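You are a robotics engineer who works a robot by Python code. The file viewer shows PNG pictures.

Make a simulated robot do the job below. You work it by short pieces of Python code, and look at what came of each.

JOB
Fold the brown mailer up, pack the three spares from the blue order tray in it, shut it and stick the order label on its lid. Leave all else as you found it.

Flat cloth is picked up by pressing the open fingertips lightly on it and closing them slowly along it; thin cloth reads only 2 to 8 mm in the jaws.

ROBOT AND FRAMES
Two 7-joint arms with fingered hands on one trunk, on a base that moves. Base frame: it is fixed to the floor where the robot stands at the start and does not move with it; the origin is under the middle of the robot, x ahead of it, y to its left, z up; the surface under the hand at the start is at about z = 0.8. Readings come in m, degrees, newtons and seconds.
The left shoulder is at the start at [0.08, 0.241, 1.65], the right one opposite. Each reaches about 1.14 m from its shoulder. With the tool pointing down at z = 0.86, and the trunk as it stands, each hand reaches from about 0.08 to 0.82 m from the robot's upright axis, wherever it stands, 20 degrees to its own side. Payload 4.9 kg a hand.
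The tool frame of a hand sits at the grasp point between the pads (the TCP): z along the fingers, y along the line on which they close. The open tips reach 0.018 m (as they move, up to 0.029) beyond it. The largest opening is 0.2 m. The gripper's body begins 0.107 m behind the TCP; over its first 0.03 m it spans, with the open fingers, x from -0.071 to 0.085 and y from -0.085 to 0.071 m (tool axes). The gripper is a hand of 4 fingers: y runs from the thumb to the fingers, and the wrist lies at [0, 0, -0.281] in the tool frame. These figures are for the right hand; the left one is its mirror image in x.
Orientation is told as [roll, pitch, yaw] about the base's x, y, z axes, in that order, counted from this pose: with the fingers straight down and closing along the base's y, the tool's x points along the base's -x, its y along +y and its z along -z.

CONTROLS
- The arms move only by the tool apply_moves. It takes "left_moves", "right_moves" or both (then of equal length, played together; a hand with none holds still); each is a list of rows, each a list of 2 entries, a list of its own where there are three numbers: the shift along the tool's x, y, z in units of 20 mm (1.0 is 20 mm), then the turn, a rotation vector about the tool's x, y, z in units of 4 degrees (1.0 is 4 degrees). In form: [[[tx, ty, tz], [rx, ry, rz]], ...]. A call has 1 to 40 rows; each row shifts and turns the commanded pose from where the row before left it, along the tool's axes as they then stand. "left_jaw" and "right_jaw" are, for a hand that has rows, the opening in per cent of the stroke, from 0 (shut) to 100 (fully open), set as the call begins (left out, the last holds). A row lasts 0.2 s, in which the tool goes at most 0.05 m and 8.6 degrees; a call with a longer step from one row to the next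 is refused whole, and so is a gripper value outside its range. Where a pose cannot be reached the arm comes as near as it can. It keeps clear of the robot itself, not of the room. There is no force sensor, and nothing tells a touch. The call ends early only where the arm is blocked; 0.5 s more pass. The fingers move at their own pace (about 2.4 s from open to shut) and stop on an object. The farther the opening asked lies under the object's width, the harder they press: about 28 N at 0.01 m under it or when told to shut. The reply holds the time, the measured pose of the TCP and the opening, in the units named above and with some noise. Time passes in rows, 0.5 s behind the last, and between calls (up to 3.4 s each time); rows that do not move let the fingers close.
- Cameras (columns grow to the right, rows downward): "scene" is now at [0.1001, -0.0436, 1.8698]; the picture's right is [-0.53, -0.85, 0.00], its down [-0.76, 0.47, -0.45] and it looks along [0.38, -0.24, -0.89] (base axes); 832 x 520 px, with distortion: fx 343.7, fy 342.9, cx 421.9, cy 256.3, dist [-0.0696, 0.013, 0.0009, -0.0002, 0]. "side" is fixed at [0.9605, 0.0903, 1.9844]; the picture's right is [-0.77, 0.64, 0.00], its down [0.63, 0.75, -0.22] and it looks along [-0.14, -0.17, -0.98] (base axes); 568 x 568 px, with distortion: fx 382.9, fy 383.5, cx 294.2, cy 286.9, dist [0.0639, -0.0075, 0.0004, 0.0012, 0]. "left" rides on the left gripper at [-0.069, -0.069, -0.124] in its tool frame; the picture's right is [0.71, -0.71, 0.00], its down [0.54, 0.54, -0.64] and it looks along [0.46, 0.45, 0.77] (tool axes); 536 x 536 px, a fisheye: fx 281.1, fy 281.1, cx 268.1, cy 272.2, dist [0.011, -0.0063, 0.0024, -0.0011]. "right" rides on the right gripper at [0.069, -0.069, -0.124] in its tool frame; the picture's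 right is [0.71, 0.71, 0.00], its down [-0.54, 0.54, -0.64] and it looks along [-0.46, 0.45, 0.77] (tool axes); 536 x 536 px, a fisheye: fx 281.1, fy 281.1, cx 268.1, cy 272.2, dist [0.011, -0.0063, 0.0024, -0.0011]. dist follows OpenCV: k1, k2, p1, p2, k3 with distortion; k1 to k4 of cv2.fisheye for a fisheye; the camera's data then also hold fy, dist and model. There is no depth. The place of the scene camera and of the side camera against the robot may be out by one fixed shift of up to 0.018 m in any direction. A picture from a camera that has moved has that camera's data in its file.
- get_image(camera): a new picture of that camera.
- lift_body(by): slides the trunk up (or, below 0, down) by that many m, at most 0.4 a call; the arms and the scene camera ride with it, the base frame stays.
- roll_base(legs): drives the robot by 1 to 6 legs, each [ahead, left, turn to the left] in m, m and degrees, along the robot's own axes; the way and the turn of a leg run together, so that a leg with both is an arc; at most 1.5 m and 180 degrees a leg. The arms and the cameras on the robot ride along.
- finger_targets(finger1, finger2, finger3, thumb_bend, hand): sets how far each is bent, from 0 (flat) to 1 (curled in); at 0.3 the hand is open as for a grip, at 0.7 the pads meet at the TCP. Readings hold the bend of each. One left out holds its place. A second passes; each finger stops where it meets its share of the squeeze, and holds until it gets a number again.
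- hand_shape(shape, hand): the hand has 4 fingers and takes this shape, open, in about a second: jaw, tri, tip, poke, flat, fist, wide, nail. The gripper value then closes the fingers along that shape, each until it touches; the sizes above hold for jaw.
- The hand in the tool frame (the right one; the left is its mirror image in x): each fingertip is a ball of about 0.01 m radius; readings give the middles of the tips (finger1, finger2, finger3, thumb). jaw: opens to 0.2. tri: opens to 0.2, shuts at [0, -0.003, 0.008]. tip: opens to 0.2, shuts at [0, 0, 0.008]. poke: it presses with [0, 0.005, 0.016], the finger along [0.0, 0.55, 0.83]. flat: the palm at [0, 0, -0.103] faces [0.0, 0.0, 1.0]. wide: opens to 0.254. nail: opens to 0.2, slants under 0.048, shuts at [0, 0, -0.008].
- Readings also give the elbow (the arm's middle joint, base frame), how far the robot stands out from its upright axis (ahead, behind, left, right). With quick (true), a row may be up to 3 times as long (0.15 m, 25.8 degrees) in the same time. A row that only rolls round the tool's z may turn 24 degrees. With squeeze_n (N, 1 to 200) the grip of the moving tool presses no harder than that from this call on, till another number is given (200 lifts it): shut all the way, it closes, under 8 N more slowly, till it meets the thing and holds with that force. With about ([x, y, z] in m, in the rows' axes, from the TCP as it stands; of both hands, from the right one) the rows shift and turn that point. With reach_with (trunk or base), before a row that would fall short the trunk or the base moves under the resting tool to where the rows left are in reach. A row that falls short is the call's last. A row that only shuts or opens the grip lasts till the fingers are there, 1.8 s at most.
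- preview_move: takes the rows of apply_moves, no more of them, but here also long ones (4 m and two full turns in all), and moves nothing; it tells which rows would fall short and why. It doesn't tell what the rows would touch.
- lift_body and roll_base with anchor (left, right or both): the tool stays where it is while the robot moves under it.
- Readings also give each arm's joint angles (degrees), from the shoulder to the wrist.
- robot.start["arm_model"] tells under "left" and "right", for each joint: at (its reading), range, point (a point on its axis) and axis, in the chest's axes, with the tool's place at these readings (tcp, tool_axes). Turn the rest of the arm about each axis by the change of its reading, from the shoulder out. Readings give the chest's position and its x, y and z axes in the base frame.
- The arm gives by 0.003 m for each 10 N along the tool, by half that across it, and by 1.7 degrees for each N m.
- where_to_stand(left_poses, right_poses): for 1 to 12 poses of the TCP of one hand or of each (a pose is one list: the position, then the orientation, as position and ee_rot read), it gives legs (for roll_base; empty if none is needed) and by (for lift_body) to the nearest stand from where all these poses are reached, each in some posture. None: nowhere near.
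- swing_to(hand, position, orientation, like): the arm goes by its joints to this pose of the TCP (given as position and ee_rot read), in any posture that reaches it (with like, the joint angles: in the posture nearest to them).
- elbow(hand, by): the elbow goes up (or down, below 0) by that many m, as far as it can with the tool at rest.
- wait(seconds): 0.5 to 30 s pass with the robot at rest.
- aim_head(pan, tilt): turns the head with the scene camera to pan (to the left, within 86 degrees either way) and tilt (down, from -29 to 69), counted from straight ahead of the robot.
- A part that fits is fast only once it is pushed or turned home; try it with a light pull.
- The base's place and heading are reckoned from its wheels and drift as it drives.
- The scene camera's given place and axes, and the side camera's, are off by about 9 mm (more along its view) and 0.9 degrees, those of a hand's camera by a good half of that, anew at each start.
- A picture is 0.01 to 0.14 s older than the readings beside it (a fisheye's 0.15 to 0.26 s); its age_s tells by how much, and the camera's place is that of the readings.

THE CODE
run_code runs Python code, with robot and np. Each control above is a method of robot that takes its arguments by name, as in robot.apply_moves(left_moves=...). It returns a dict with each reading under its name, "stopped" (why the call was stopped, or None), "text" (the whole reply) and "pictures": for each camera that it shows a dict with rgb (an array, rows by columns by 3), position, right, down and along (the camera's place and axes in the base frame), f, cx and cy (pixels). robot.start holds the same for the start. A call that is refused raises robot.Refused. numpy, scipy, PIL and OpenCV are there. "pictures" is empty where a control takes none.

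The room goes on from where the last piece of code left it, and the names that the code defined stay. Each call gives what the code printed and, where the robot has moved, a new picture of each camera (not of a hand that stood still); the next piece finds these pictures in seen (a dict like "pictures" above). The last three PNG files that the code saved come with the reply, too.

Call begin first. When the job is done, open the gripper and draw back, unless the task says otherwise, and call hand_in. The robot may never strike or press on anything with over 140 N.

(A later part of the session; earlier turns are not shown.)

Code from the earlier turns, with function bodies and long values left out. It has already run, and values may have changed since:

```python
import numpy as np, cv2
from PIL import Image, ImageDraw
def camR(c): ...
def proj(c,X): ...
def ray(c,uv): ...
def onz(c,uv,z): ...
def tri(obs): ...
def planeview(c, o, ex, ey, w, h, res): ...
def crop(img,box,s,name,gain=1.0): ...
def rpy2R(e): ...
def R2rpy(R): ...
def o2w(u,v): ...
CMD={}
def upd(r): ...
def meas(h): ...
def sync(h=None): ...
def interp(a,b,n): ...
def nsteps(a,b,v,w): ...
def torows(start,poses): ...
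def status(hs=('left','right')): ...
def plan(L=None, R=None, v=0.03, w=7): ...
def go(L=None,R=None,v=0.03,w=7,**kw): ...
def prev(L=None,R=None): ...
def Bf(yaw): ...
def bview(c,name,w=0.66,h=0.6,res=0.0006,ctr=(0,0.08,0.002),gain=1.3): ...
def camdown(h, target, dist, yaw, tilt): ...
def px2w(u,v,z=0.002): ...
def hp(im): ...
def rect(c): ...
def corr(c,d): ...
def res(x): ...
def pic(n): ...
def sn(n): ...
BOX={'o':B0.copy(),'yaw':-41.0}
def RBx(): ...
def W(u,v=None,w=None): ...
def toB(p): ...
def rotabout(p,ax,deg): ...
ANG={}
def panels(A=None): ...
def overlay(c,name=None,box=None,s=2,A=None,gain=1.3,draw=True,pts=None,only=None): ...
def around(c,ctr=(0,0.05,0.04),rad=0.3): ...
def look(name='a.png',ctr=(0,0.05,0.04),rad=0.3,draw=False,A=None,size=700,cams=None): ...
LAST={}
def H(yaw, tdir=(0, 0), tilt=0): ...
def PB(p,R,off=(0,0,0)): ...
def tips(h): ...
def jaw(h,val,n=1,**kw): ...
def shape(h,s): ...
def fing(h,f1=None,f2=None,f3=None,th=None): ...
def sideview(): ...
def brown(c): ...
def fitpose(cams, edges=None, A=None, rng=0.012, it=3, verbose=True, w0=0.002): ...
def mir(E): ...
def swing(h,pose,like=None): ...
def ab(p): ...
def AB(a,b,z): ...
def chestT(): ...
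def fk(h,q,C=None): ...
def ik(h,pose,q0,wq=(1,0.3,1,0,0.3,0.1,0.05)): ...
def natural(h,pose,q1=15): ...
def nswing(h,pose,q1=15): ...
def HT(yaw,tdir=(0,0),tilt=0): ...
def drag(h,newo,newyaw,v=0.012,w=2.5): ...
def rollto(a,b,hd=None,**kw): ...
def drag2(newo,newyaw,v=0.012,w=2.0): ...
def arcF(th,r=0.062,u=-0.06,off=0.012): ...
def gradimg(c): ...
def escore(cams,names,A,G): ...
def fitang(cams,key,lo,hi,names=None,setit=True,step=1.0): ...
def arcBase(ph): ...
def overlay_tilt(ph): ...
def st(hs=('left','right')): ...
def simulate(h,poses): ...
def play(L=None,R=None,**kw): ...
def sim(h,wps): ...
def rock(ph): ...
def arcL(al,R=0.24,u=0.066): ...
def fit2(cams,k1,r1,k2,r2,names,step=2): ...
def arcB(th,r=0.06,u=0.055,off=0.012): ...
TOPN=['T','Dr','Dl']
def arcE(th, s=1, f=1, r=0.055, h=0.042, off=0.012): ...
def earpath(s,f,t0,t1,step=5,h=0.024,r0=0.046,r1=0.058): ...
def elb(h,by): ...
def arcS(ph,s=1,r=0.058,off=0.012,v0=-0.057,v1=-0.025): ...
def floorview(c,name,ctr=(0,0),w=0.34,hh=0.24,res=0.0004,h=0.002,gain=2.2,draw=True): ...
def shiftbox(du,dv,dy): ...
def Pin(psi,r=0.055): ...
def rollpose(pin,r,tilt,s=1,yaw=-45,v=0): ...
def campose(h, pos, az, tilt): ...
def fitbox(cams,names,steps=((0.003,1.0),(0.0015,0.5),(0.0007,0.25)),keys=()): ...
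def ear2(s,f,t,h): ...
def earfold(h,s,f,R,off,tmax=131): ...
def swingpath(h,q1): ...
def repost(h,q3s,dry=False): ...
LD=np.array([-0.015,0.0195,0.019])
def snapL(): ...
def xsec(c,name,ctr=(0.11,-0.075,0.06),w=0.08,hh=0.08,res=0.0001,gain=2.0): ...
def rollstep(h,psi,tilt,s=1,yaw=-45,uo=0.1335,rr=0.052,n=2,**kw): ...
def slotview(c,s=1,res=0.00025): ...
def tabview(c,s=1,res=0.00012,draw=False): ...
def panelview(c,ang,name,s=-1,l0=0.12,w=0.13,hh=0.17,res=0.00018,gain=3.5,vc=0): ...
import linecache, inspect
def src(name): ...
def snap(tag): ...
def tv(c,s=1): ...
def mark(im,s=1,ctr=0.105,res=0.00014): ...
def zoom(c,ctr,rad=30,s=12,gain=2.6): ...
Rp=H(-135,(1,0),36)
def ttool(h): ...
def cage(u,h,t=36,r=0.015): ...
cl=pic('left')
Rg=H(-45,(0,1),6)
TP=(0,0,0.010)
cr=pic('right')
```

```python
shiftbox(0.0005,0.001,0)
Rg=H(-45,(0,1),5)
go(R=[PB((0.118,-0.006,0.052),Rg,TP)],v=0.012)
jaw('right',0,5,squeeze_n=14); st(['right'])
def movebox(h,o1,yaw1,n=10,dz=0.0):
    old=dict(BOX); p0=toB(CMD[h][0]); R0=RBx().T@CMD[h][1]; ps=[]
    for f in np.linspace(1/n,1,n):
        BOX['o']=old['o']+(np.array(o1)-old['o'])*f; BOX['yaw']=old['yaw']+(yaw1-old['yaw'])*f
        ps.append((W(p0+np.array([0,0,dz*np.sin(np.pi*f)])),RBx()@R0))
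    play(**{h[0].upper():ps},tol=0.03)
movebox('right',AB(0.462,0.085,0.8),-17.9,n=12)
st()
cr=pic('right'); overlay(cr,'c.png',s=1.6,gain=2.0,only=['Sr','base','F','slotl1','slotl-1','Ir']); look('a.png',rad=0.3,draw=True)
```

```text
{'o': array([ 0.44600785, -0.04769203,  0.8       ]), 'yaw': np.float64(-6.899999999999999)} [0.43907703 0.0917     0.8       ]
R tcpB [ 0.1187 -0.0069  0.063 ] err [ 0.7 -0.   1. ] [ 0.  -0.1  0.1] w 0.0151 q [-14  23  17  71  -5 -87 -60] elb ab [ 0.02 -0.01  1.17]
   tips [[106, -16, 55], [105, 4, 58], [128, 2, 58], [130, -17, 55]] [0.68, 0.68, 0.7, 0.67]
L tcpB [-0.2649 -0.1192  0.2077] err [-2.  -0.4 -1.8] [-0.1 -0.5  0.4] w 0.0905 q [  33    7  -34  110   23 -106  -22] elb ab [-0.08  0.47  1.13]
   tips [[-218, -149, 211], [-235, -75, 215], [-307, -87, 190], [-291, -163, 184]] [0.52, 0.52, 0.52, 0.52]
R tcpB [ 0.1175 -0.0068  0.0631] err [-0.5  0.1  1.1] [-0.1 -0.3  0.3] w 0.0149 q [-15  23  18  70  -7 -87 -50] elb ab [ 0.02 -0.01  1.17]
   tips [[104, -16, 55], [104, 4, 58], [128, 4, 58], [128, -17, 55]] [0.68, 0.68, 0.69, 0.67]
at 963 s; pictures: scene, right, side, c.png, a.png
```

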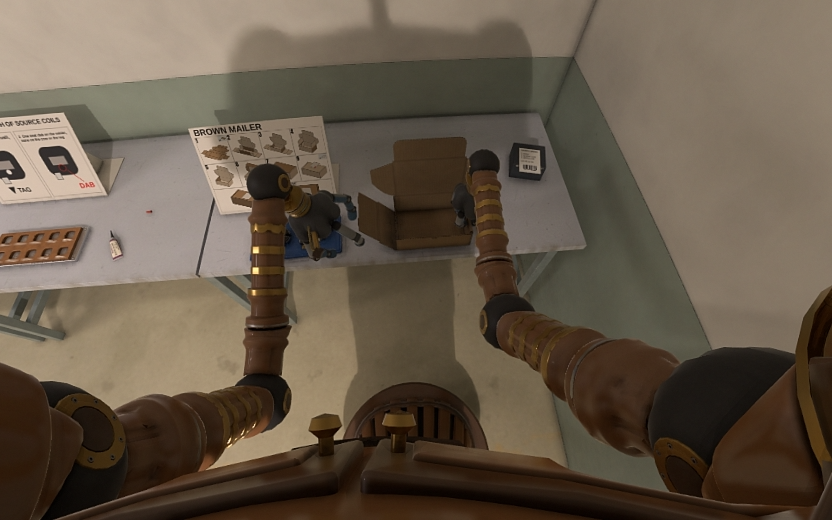

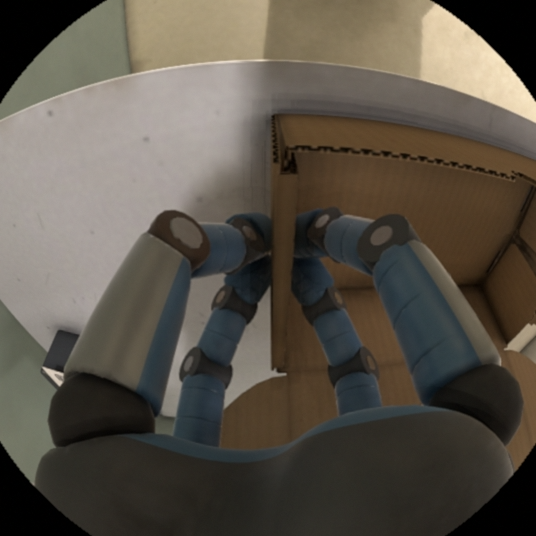

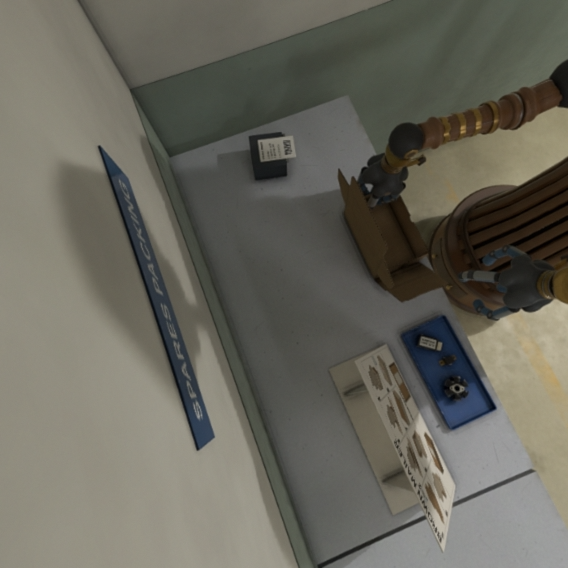

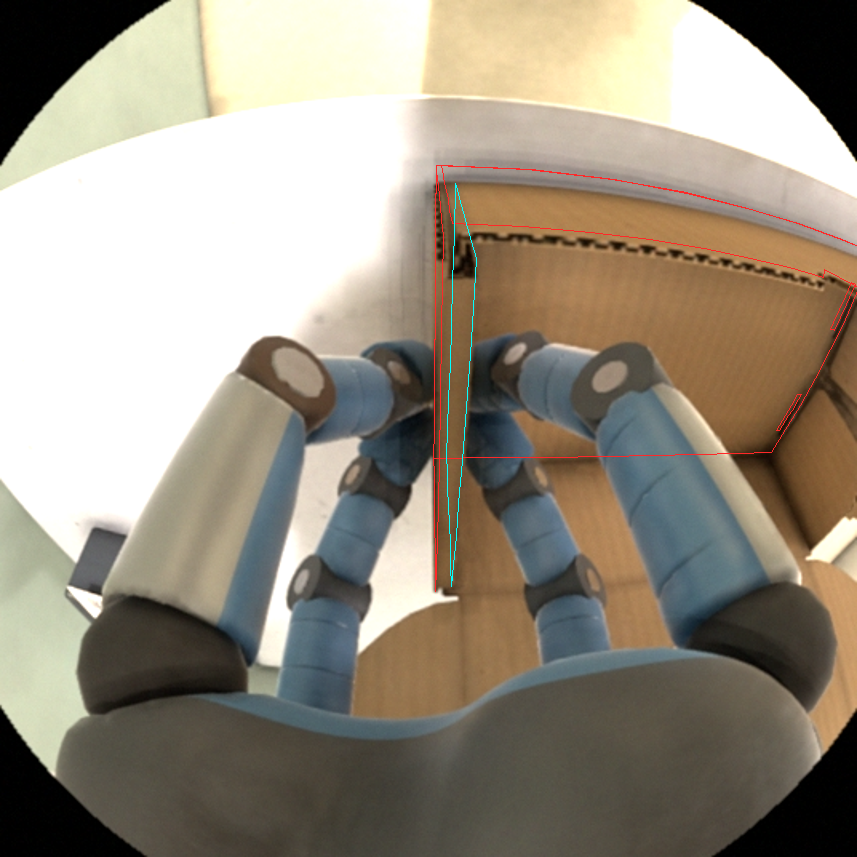

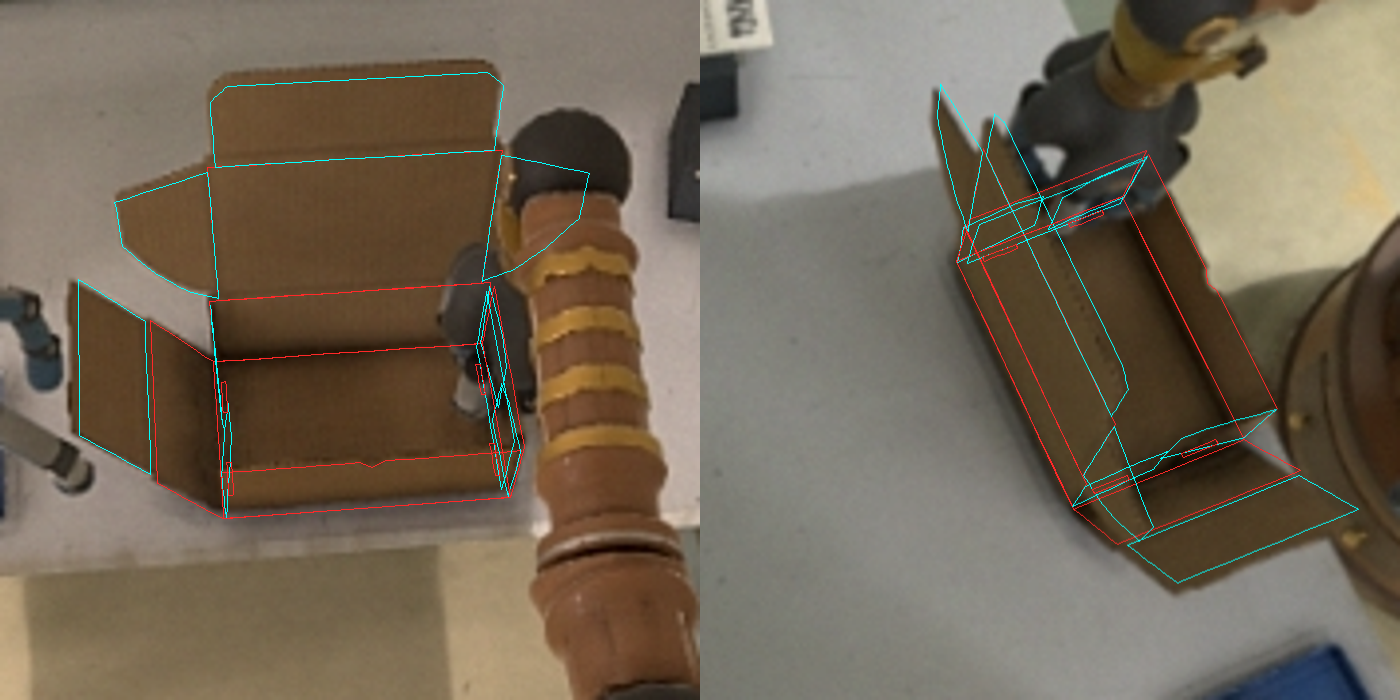

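```python
Rg=H(-45,(0,1),5)
go(R=[PB((0.118,-0.006,0.047),Rg,TP)],v=0.003,tol=0.03); st(['right'])
go(R=[PB((0.118,-0.006,0.043),Rg,TP)],v=0.003,tol=0.03); st(['right'])
go(L=[rollpose((0.20,0.20),0.055,22,s=-1,yaw=-135,v=-0.02)],v=0.02); st(['left'])
cl=pic('left'); cr=pic('right'); look('a.png',rad=0.3,draw=True); cs=[LAST['scene'],LAST['side']]
fitang(cs[:1],'B',76,100,TOPN,step=0.5); fitang(cs[1:],'B',76,100,TOPN,step=0.5,setit=False); fitang(cs,'Sl',40,70,['Sl','Il'])
overlay(cl,'b.png',s=1.6,gain=2.0,only=['Sl','Il','base','F','B','eFl','eBl'])
overlay(cr,'c.png',s=1.6,gain=2.0,only=['Sr','base','F','B','slotl1','slotl-1','eFl','eBl'])
```

```text
R tcpB [ 0.1169 -0.0055  0.0626] err [-1.1  1.4  5.6] [ 0.2 -0.1  0.3] w 0.0145 q [-15  23  18  70  -7 -87 -50] elb ab [ 0.01 -0.    1.17]
   tips [[105, -14, 55], [104, 5, 57], [127, 5, 57], [127, -15, 55]] [0.68, 0.68, 0.69, 0.67]
R tcpB [ 0.1172 -0.0055  0.0622] err [-0.8  1.4  9.2] [ 0.2 -0.2  0.3] w 0.0145 q [-15  23  18  70  -6 -86 -50] elb ab [ 0.01 -0.    1.17]
   tips [[105, -14, 54], [104, 5, 57], [127, 5, 57], [127, -15, 54]] [0.68, 0.68, 0.69, 0.67]
L tcpB [-0.2411 -0.0216  0.1892] err [-2.1 -1.6 -3.6] [-0.3 -0.3  0.2] w 0.0906 q [  27   25  -36   86   37 -100  -27] elb ab [0.04 0.51 1.18]
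   tips [[-202, -61, 197], [-203, 16, 196], [-275, 18, 167], [-275, -61, 167]] [0.52, 0.52, 0.52, 0.52]
B [(84.5, 159.1), (97.0, 57.1)] med 55.8
B [(84.5, 124.4), (78.0, 80.3), (100.0, 64.3)] med 47.4
Sl [(50.0, 193.0), (66.0, 106.7)] med 106.2
at 967 s; pictures: scene, left, side, a.png, b.png, c.png
```

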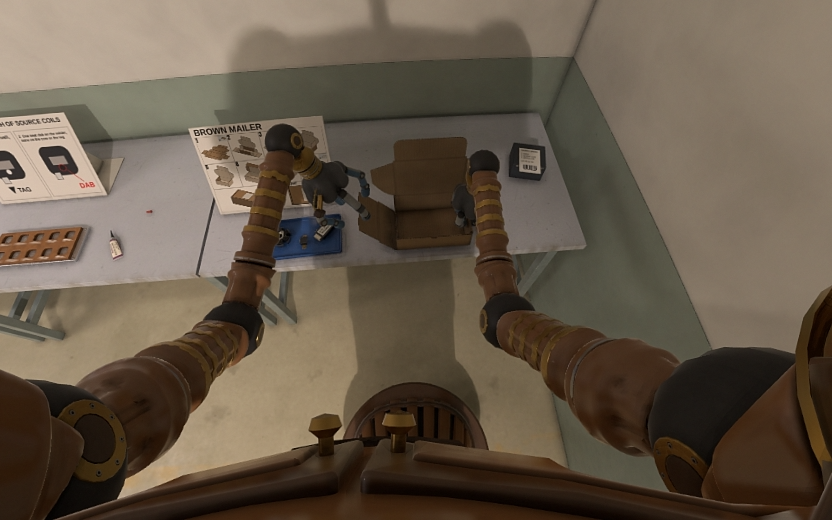

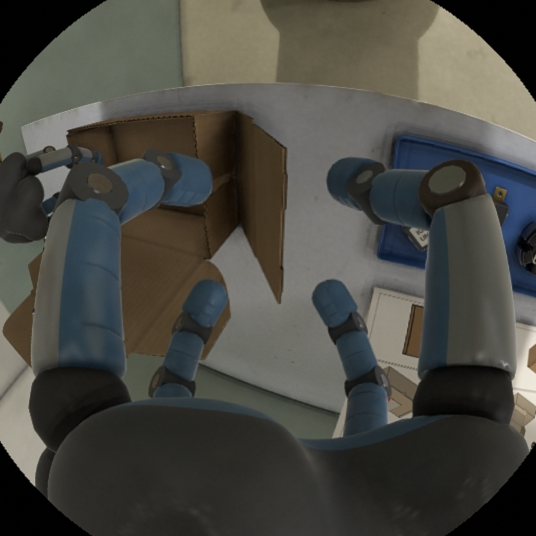

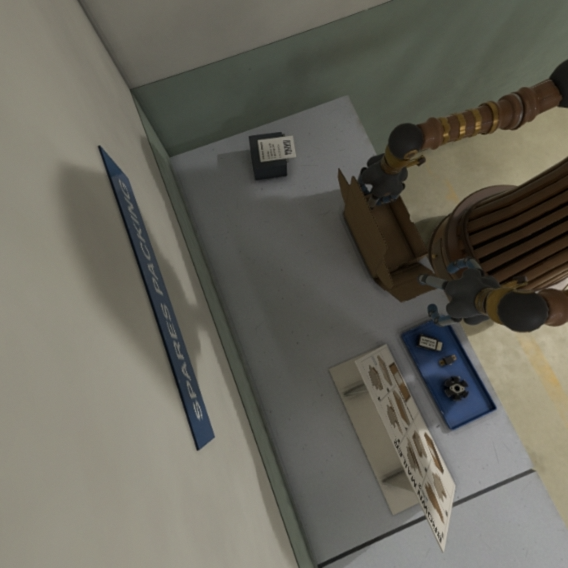

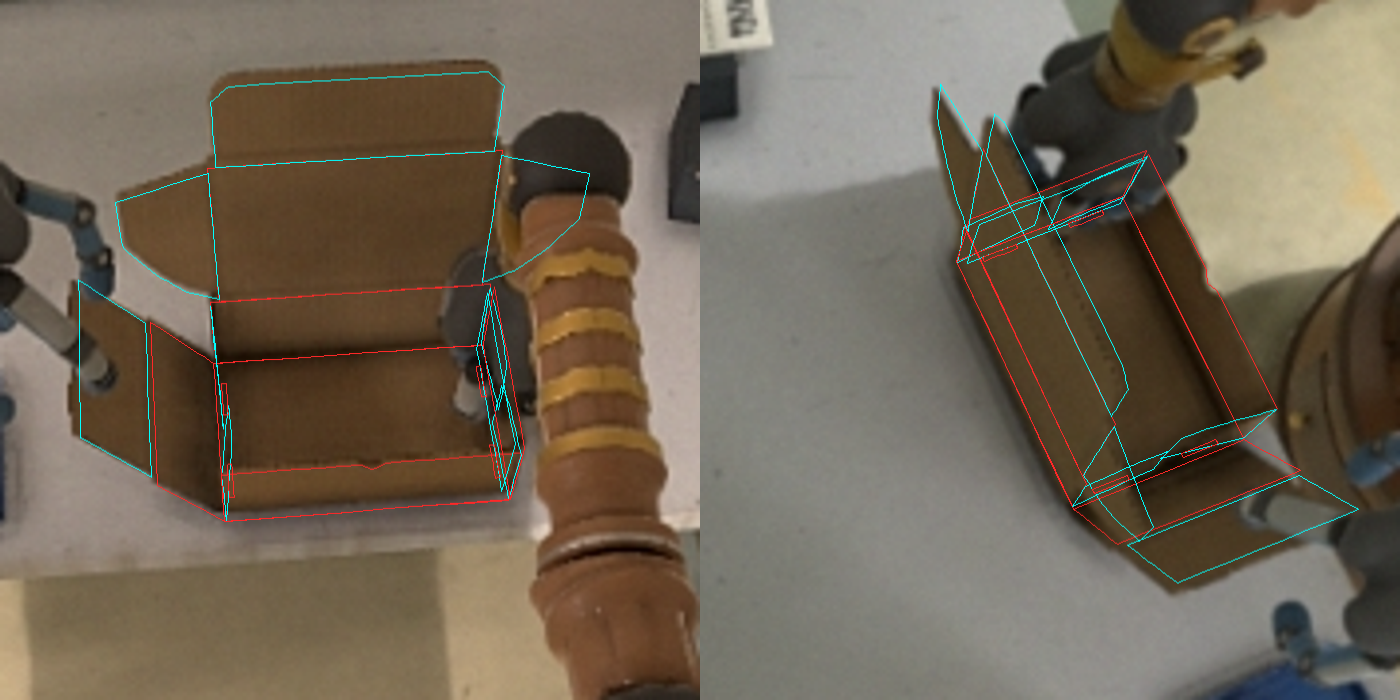

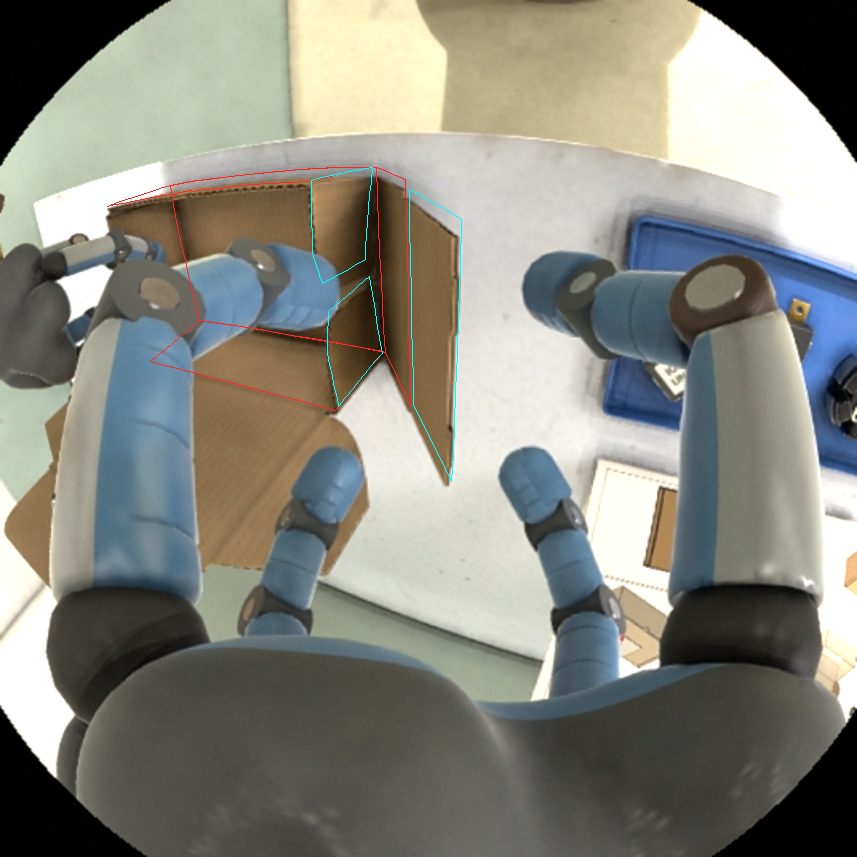

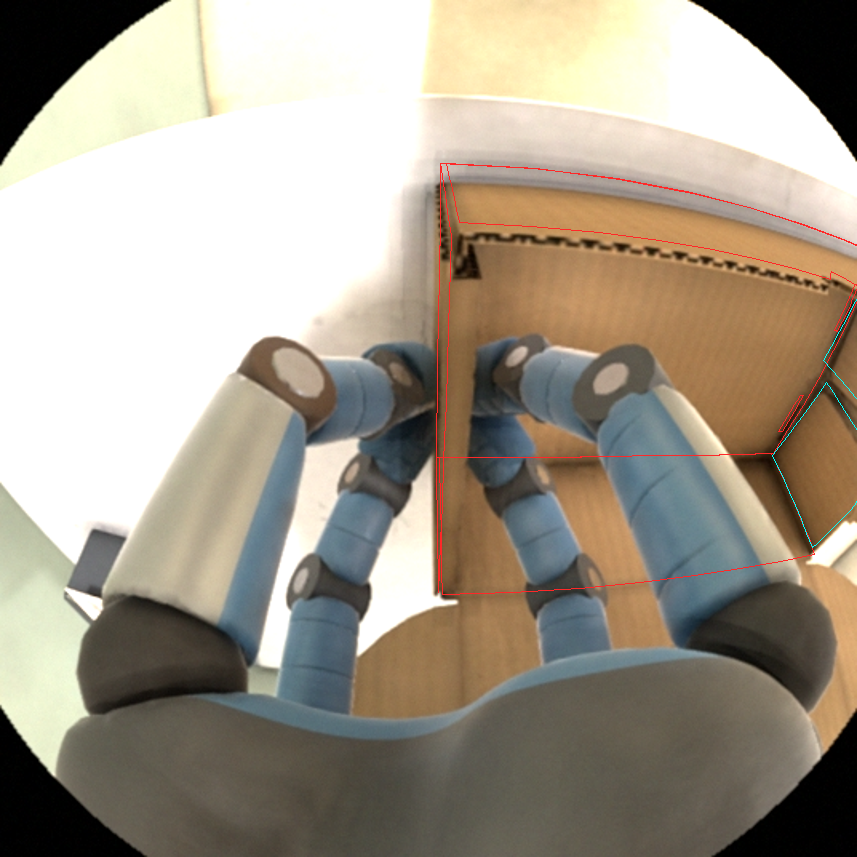

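```python
shiftbox(0.0,0.004,0)
go(R=[PB((0.118,-0.010,0.046),Rg,TP)],v=0.003,tol=0.03)
V0=-0.007
def rl(pin,r,t,v=None): return rollpose(pin,r,t,s=-1,yaw=-135,v=V0 if v is None else v)
go(L=[rl((0.262,0.18),0.055,26),rl((0.255,0.12),0.055,26)],v=0.02)
go(L=[rl((0.215,0.115),0.055,26),rl((0.17,0.135),0.055,26),rl(Pin(0),0.055,26)],v=0.012); st()
c0=pic('right')
play(L=[rl(Pin(p),0.055,26) for p in range(6,61,6)]); st()
ANG['Sl']=90; ANG['Il']=60; ANG['B']=85
cl=pic('left'); cr=pic('right'); look('a.png',ctr=(-0.05,0,0.08),rad=0.25,draw=True)
overlay(cl,'b.png',s=1.6,gain=2.0,only=['Sl','Il','base','F'])
Image.fromarray(np.hstack([overlay(c,None,box=(380,100,536,400),s=3,gain=2.2,draw=False) for c in (c0,cr)])).save('c.png')
```

```text
{'o': array([ 0.4695683 , -0.06234266,  0.8       ]), 'yaw': np.float64(-17.9)} [0.466 0.085 0.8  ]
L tcpB [-0.1687 -0.0082  0.1298] err [-1.2 -1.2 -1.3] [-0.3 -0.2 -0.1] w 0.0901 q [ 19  27 -36  73  41 -88 -27] elb ab [0.06 0.49 1.18]
   tips [[-130, -47, 140], [-130, 29, 139], [-201, 31, 106], [-201, -47, 105]] [0.52, 0.52, 0.52, 0.52]
R tcpB [ 0.1171 -0.0094  0.0605] err [-0.9  1.4  4.5] [ 0.1 -0.   0.3] w 0.0147 q [-15  23  18  70  -6 -87 -50] elb ab [ 0.01 -0.    1.17]
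   tips [[104, -16, 53], [104, 0, 56], [127, -2, 55], [127, -19, 53]] [0.69, 0.69, 0.7, 0.67]
L tcpB [-0.1139 -0.0088  0.114 ] err [-0.1 -1.8 -0. ] [-0.5 -0.3  0.1] w 0.0908 q [ 14  28 -36  69  41 -83 -24] elb ab [0.07 0.47 1.19]
   tips [[-75, -48, 124], [-75, 29, 125], [-146, 30, 90], [-146, -48, 90]] [0.52, 0.52, 0.52, 0.52]
R tcpB [ 0.1171 -0.0092  0.0605] err [-0.9  1.6  4.5] [ 0.1 -0.3  0.5] w 0.0149 q [-15  23  18  70  -6 -87 -50] elb ab [ 0.01 -0.    1.17]
   tips [[104, -17, 53], [104, 1, 56], [127, -1, 55], [127, -18, 53]] [0.69, 0.69, 0.7, 0.67]
at 976 s; pictures: scene, left, side, a.png, b.png, c.png
```

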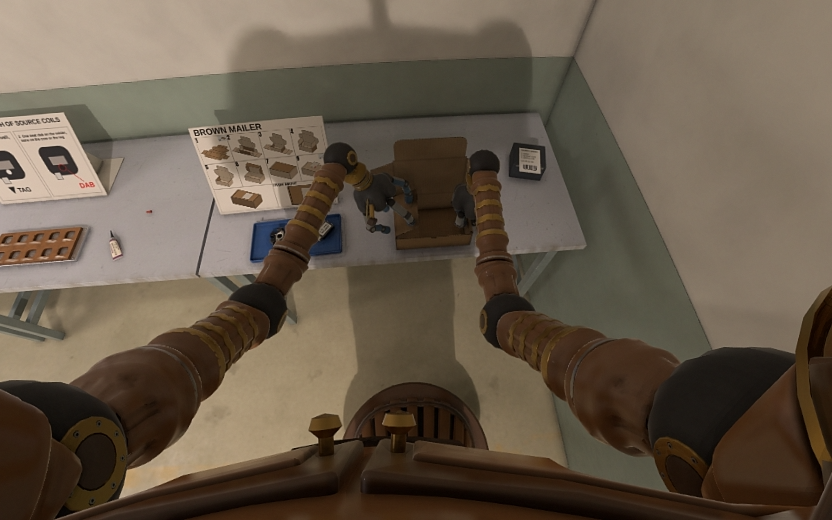

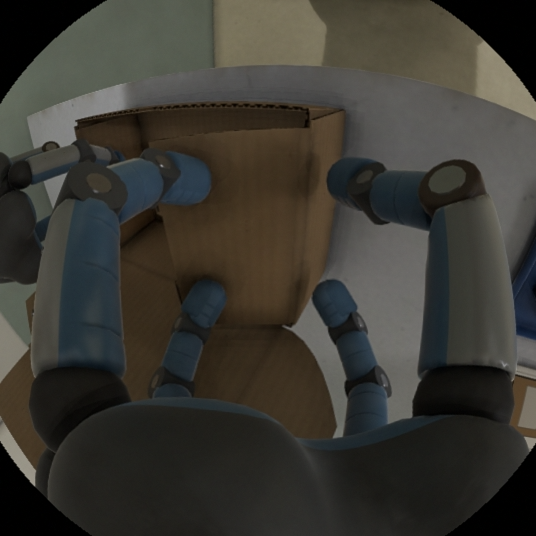

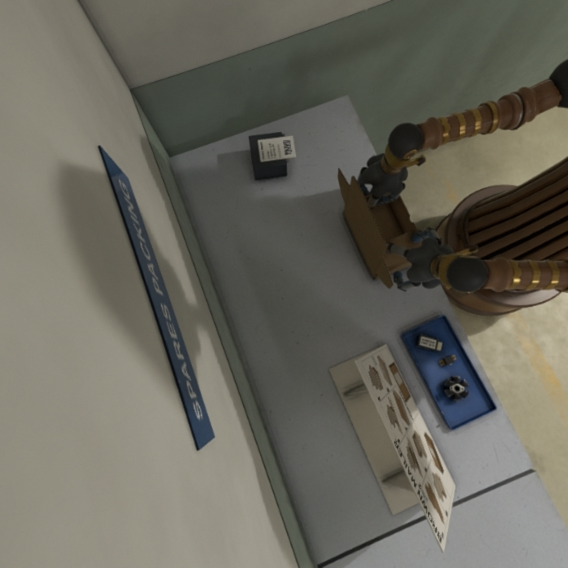

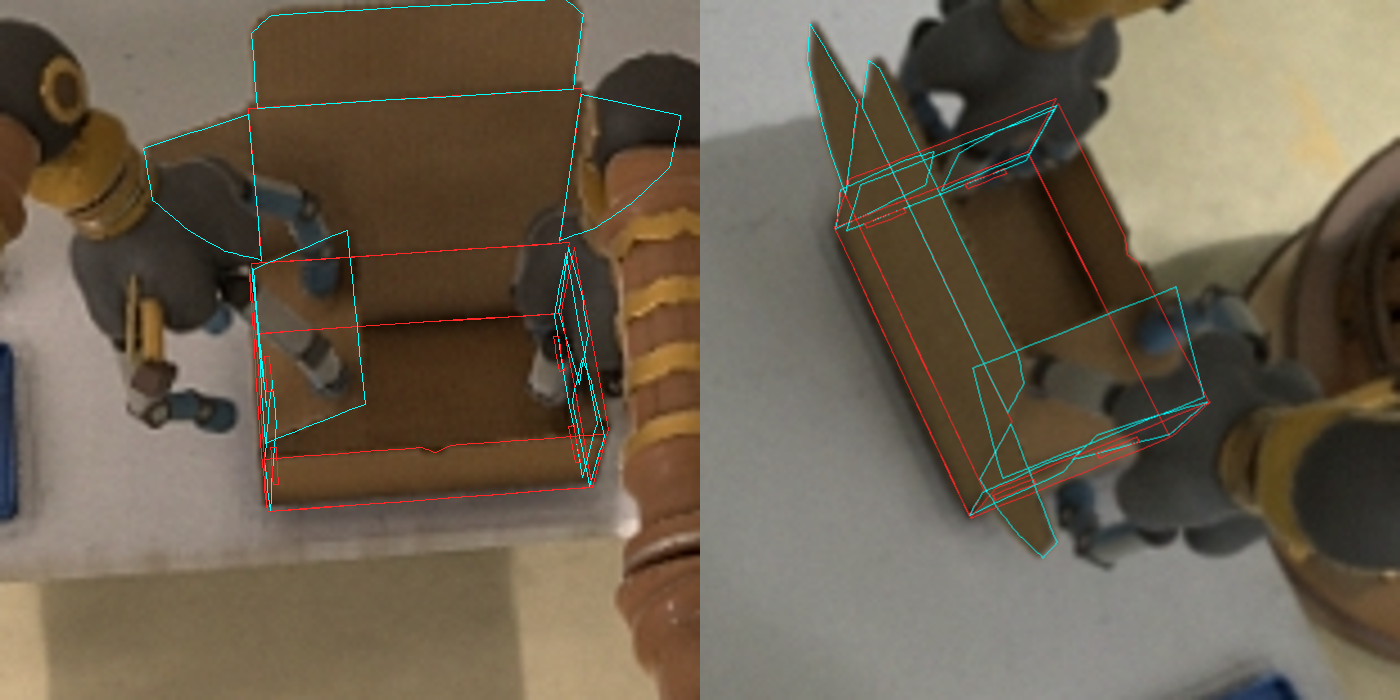

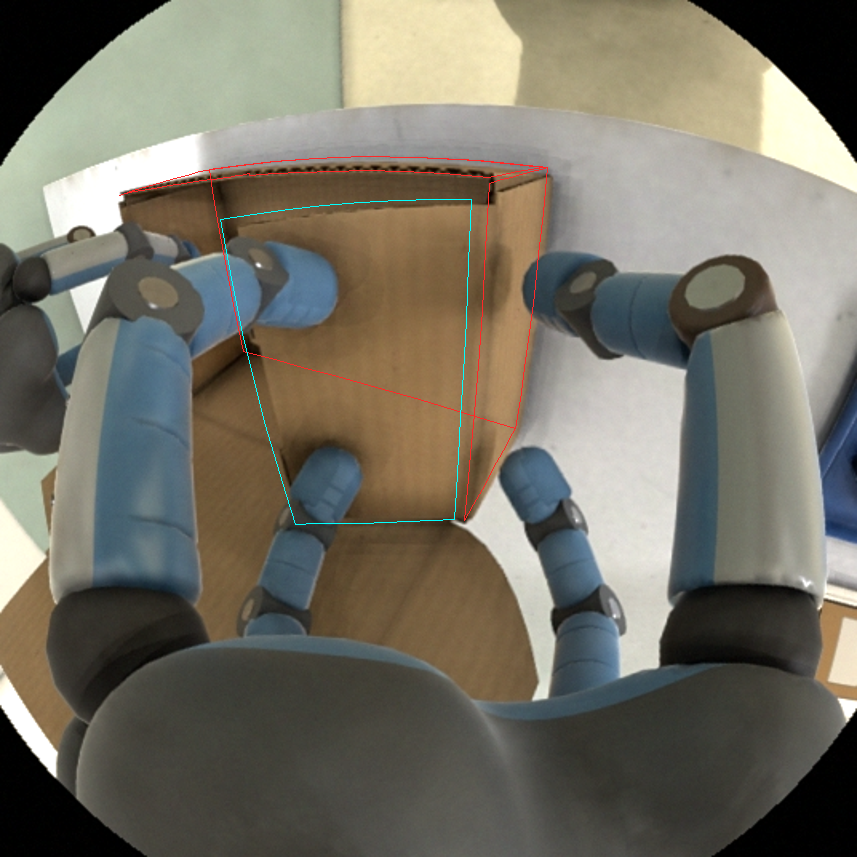

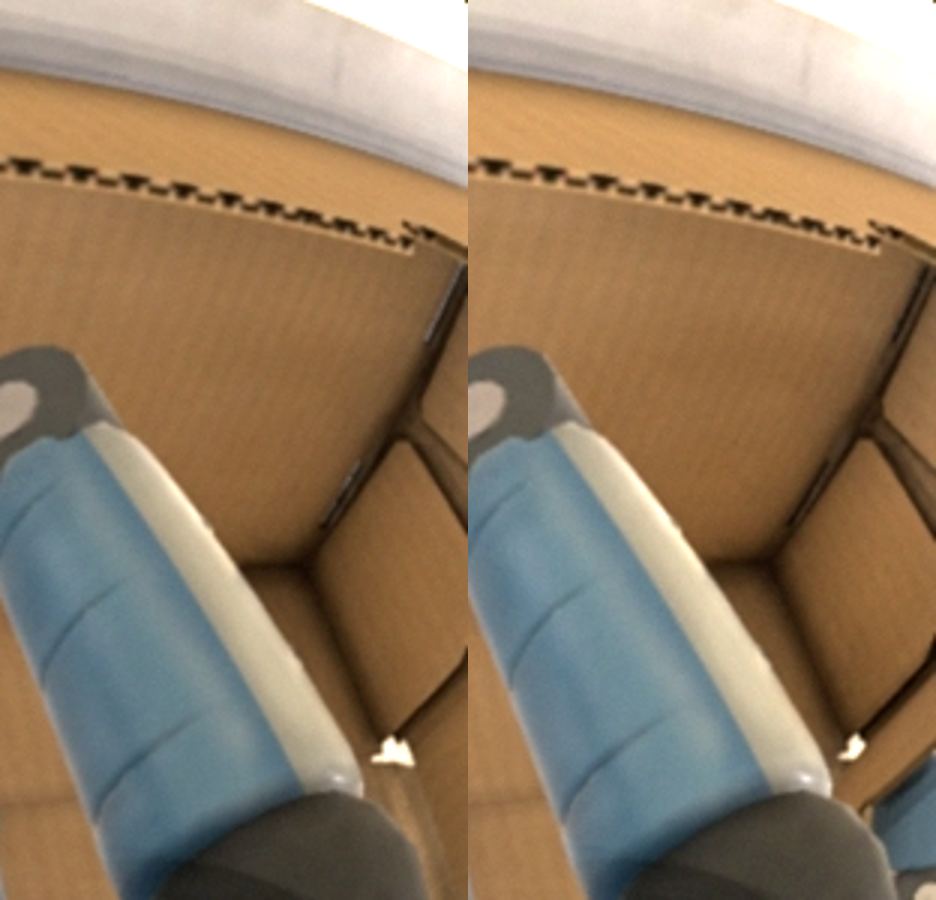

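```python
play(L=[rl(Pin(p,0.055-0.004*min(1,(p-60)/30)),0.055,26) for p in range(66,109,6)],tol=0.03); st(['left'])
ims=[]
for p,t in ((120,20),(130,15),(140,11),(150,7),(160,4)):
    e=rollstep('left',p,t,s=-1,yaw=-135,uo=0.1345,n=3,rr=0.052 if p<150 else 0.055)
    if p in (130,160): ims.append(overlay(pic('right'),None,box=(380,100,536,400),s=3,gain=2.2,draw=False))
    if e[2]>6: break
st(['right'])
cl=pic('left'); overlay(cl,'b.png',s=1.6,gain=2.0,only=['Sl','base','F'])
Image.fromarray(np.hstack(ims)).save('c.png')
```

```text
L tcpB [-0.1038 -0.0076  0.0733] err [-0.6 -0.6  1.5] [-0.2 -0.3  0.2] w 0.0907 q [ 11  29 -36  62  41 -77 -26] elb ab [0.07 0.46 1.19]
   tips [[-65, -47, 84], [-65, 33, 84], [-136, 32, 49], [-136, -46, 49]] [0.52, 0.52, 0.52, 0.52]
120 pin [66. 70.] jaw 41.6 [[-70, -39, 70], [-69, 27, 70], [-132, 24, 46], [-133, -41, 46]] [0.56, 0.56, 0.56, 0.53] err [ 0.2  1.1 -1.2]
130 pin [69. 62.] jaw 37.6 [[-70, -38, 63], [-70, 28, 61], [-133, 26, 45], [-135, -40, 44]] [0.56, 0.55, 0.56, 0.54] err [ 0.6  1.4 -0.3]
140 pin [74. 54.] jaw 33.3 [[-70, -40, 56], [-70, 24, 55], [-134, 24, 42], [-136, -42, 42]] [0.56, 0.56, 0.56, 0.54] err [ 2.5 -0.7 -0.2]
150 pin [79. 44.] jaw 29.5 [[-73, -39, 47], [-73, 26, 46], [-138, 26, 38], [-140, -40, 37]] [0.56, 0.56, 0.56, 0.54] err [ 1.2  0.9 -0.1]
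160 pin [87. 38.] jaw 23.7 [[-77, -40, 42], [-77, 25, 41], [-142, 24, 36], [-144, -41, 35]] [0.56, 0.56, 0.56, 0.54] err [ 1.  -0.2  0.7]
R tcpB [ 0.1192 -0.0094  0.0604] err [1.2 1.5 4.4] [ 0.1 -0.3  0.4] w 0.0143 q [-15  23  18  70  -6 -87 -50] elb ab [ 0.01 -0.    1.17]
   tips [[106, -17, 53], [106, 0, 56], [130, -1, 55], [129, -18, 53]] [0.69, 0.69, 0.7, 0.67]
at 987 s; pictures: scene, left, side, b.png, c.png
```

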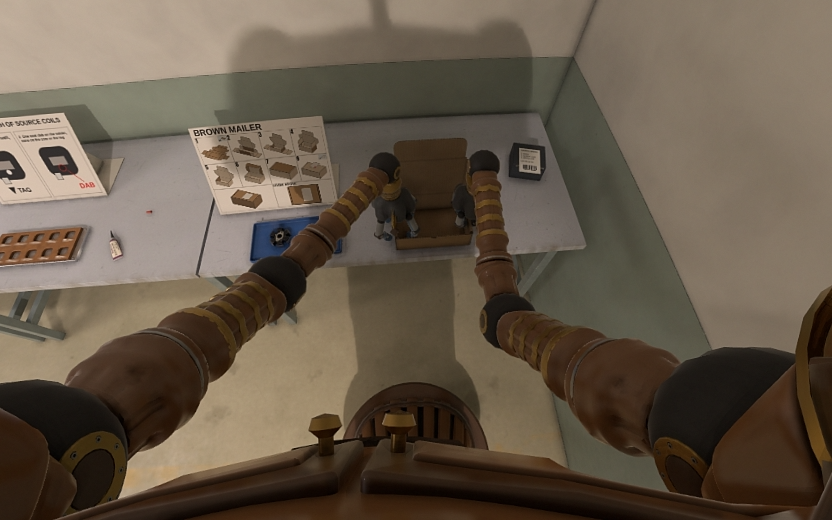

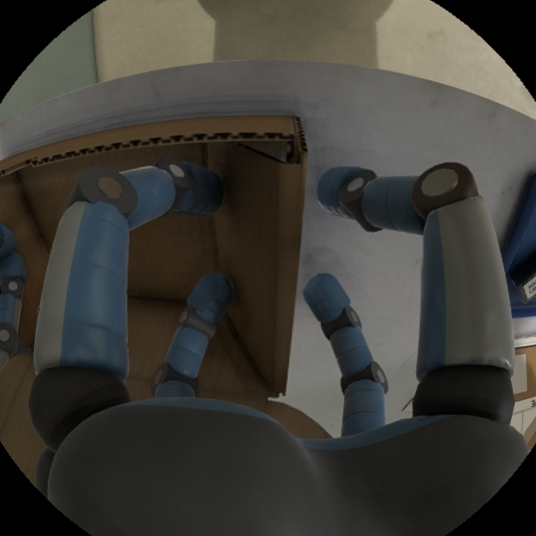

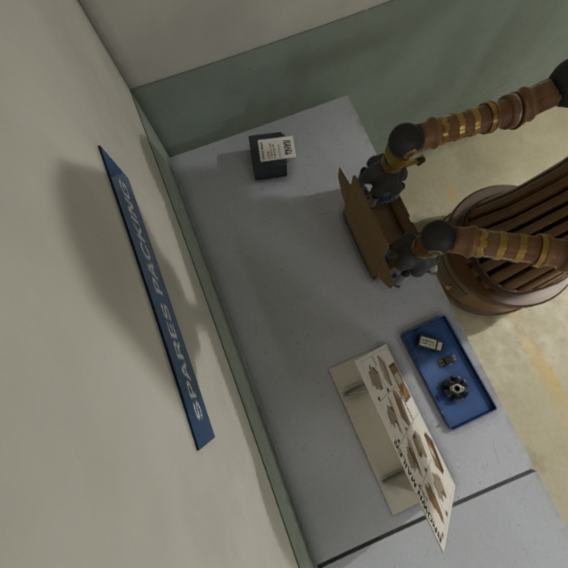

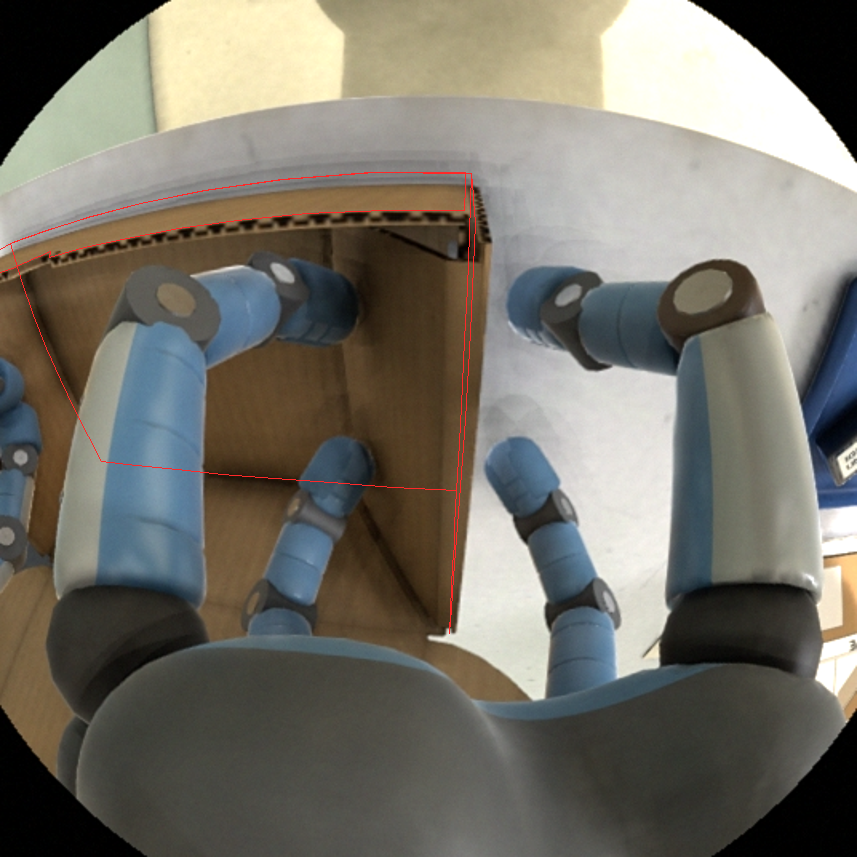

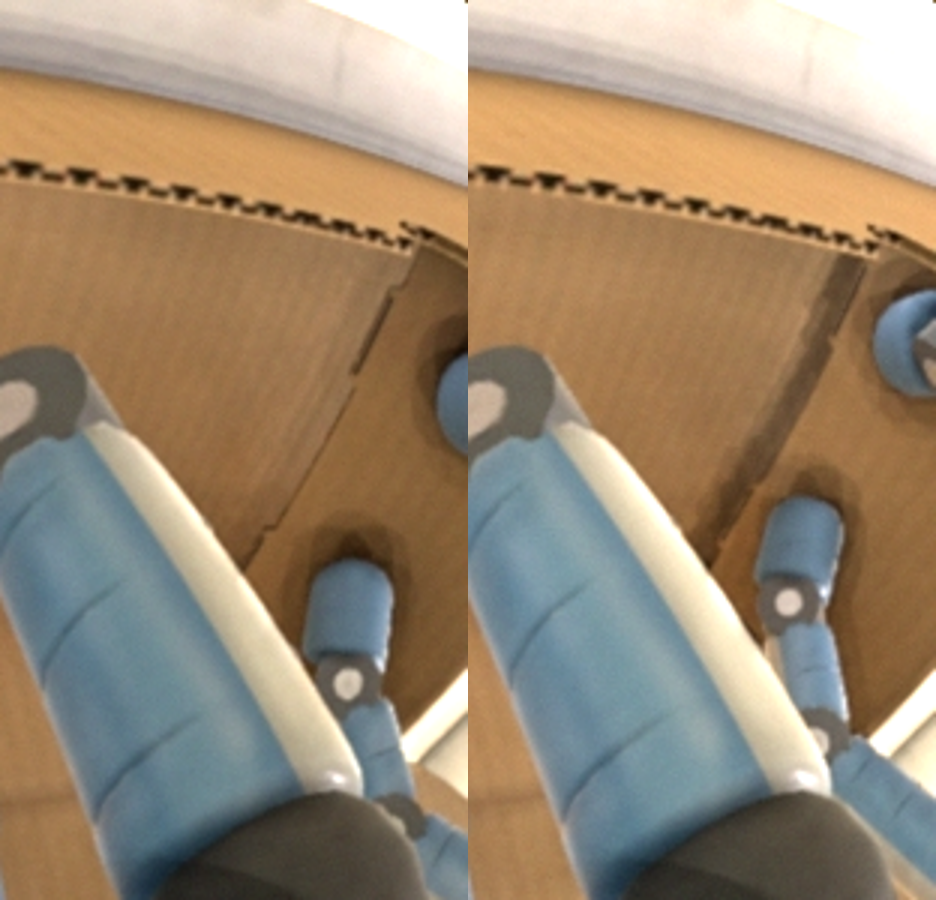

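```python
ims=[]
for uu,hh in ((0.085,0.037),(0.092,0.035),(0.097,0.034)):
    play(L=interp(CMD['left'],rl((uu,hh),0.046,3),3),left_jaw=37,tol=0.03); st(['left'])
    ims.append(overlay(pic('right'),None,box=(380,100,536,400),s=3,gain=2.2,draw=False))
cl=pic('left'); overlay(cl,'b.png',s=1.6,gain=2.0,only=['Sl','base','F'])
Image.fromarray(np.hstack(ims)).save('c.png')
```

```text
L tcpB [-0.1165 -0.0077  0.0427] err [ 1.4 -0.7 -0.6] [-0.1 -0.3  0.1] w 0.0811 q [  4  35 -45  55  27 -80 -12] elb ab [0.11 0.43 1.22]
   tips [[-84, -40, 38], [-83, 25, 38], [-148, 24, 34], [-151, -42, 33]] [0.56, 0.56, 0.56, 0.54]
L tcpB [-0.1234 -0.006   0.0413] err [1.5 1.  0. ] [-0.1 -0.3  0.1] w 0.0746 q [  5  35 -45  55  27 -80 -13] elb ab [0.11 0.43 1.22]
   tips [[-90, -38, 35], [-90, 26, 35], [-154, 25, 33], [-156, -38, 33]] [0.56, 0.56, 0.56, 0.55]
L tcpB [-0.1274 -0.008   0.0408] err [ 2.5 -1.   0.5] [-0.1 -0.3  0.1] w 0.0761 q [  6  34 -45  56  26 -81 -13] elb ab [0.1  0.43 1.22]
   tips [[-92, -42, 35], [-92, 26, 34], [-159, 25, 31], [-159, -41, 31]] [0.54, 0.54, 0.56, 0.55]
at 993 s; pictures: scene, left, side, b.png, c.png
```

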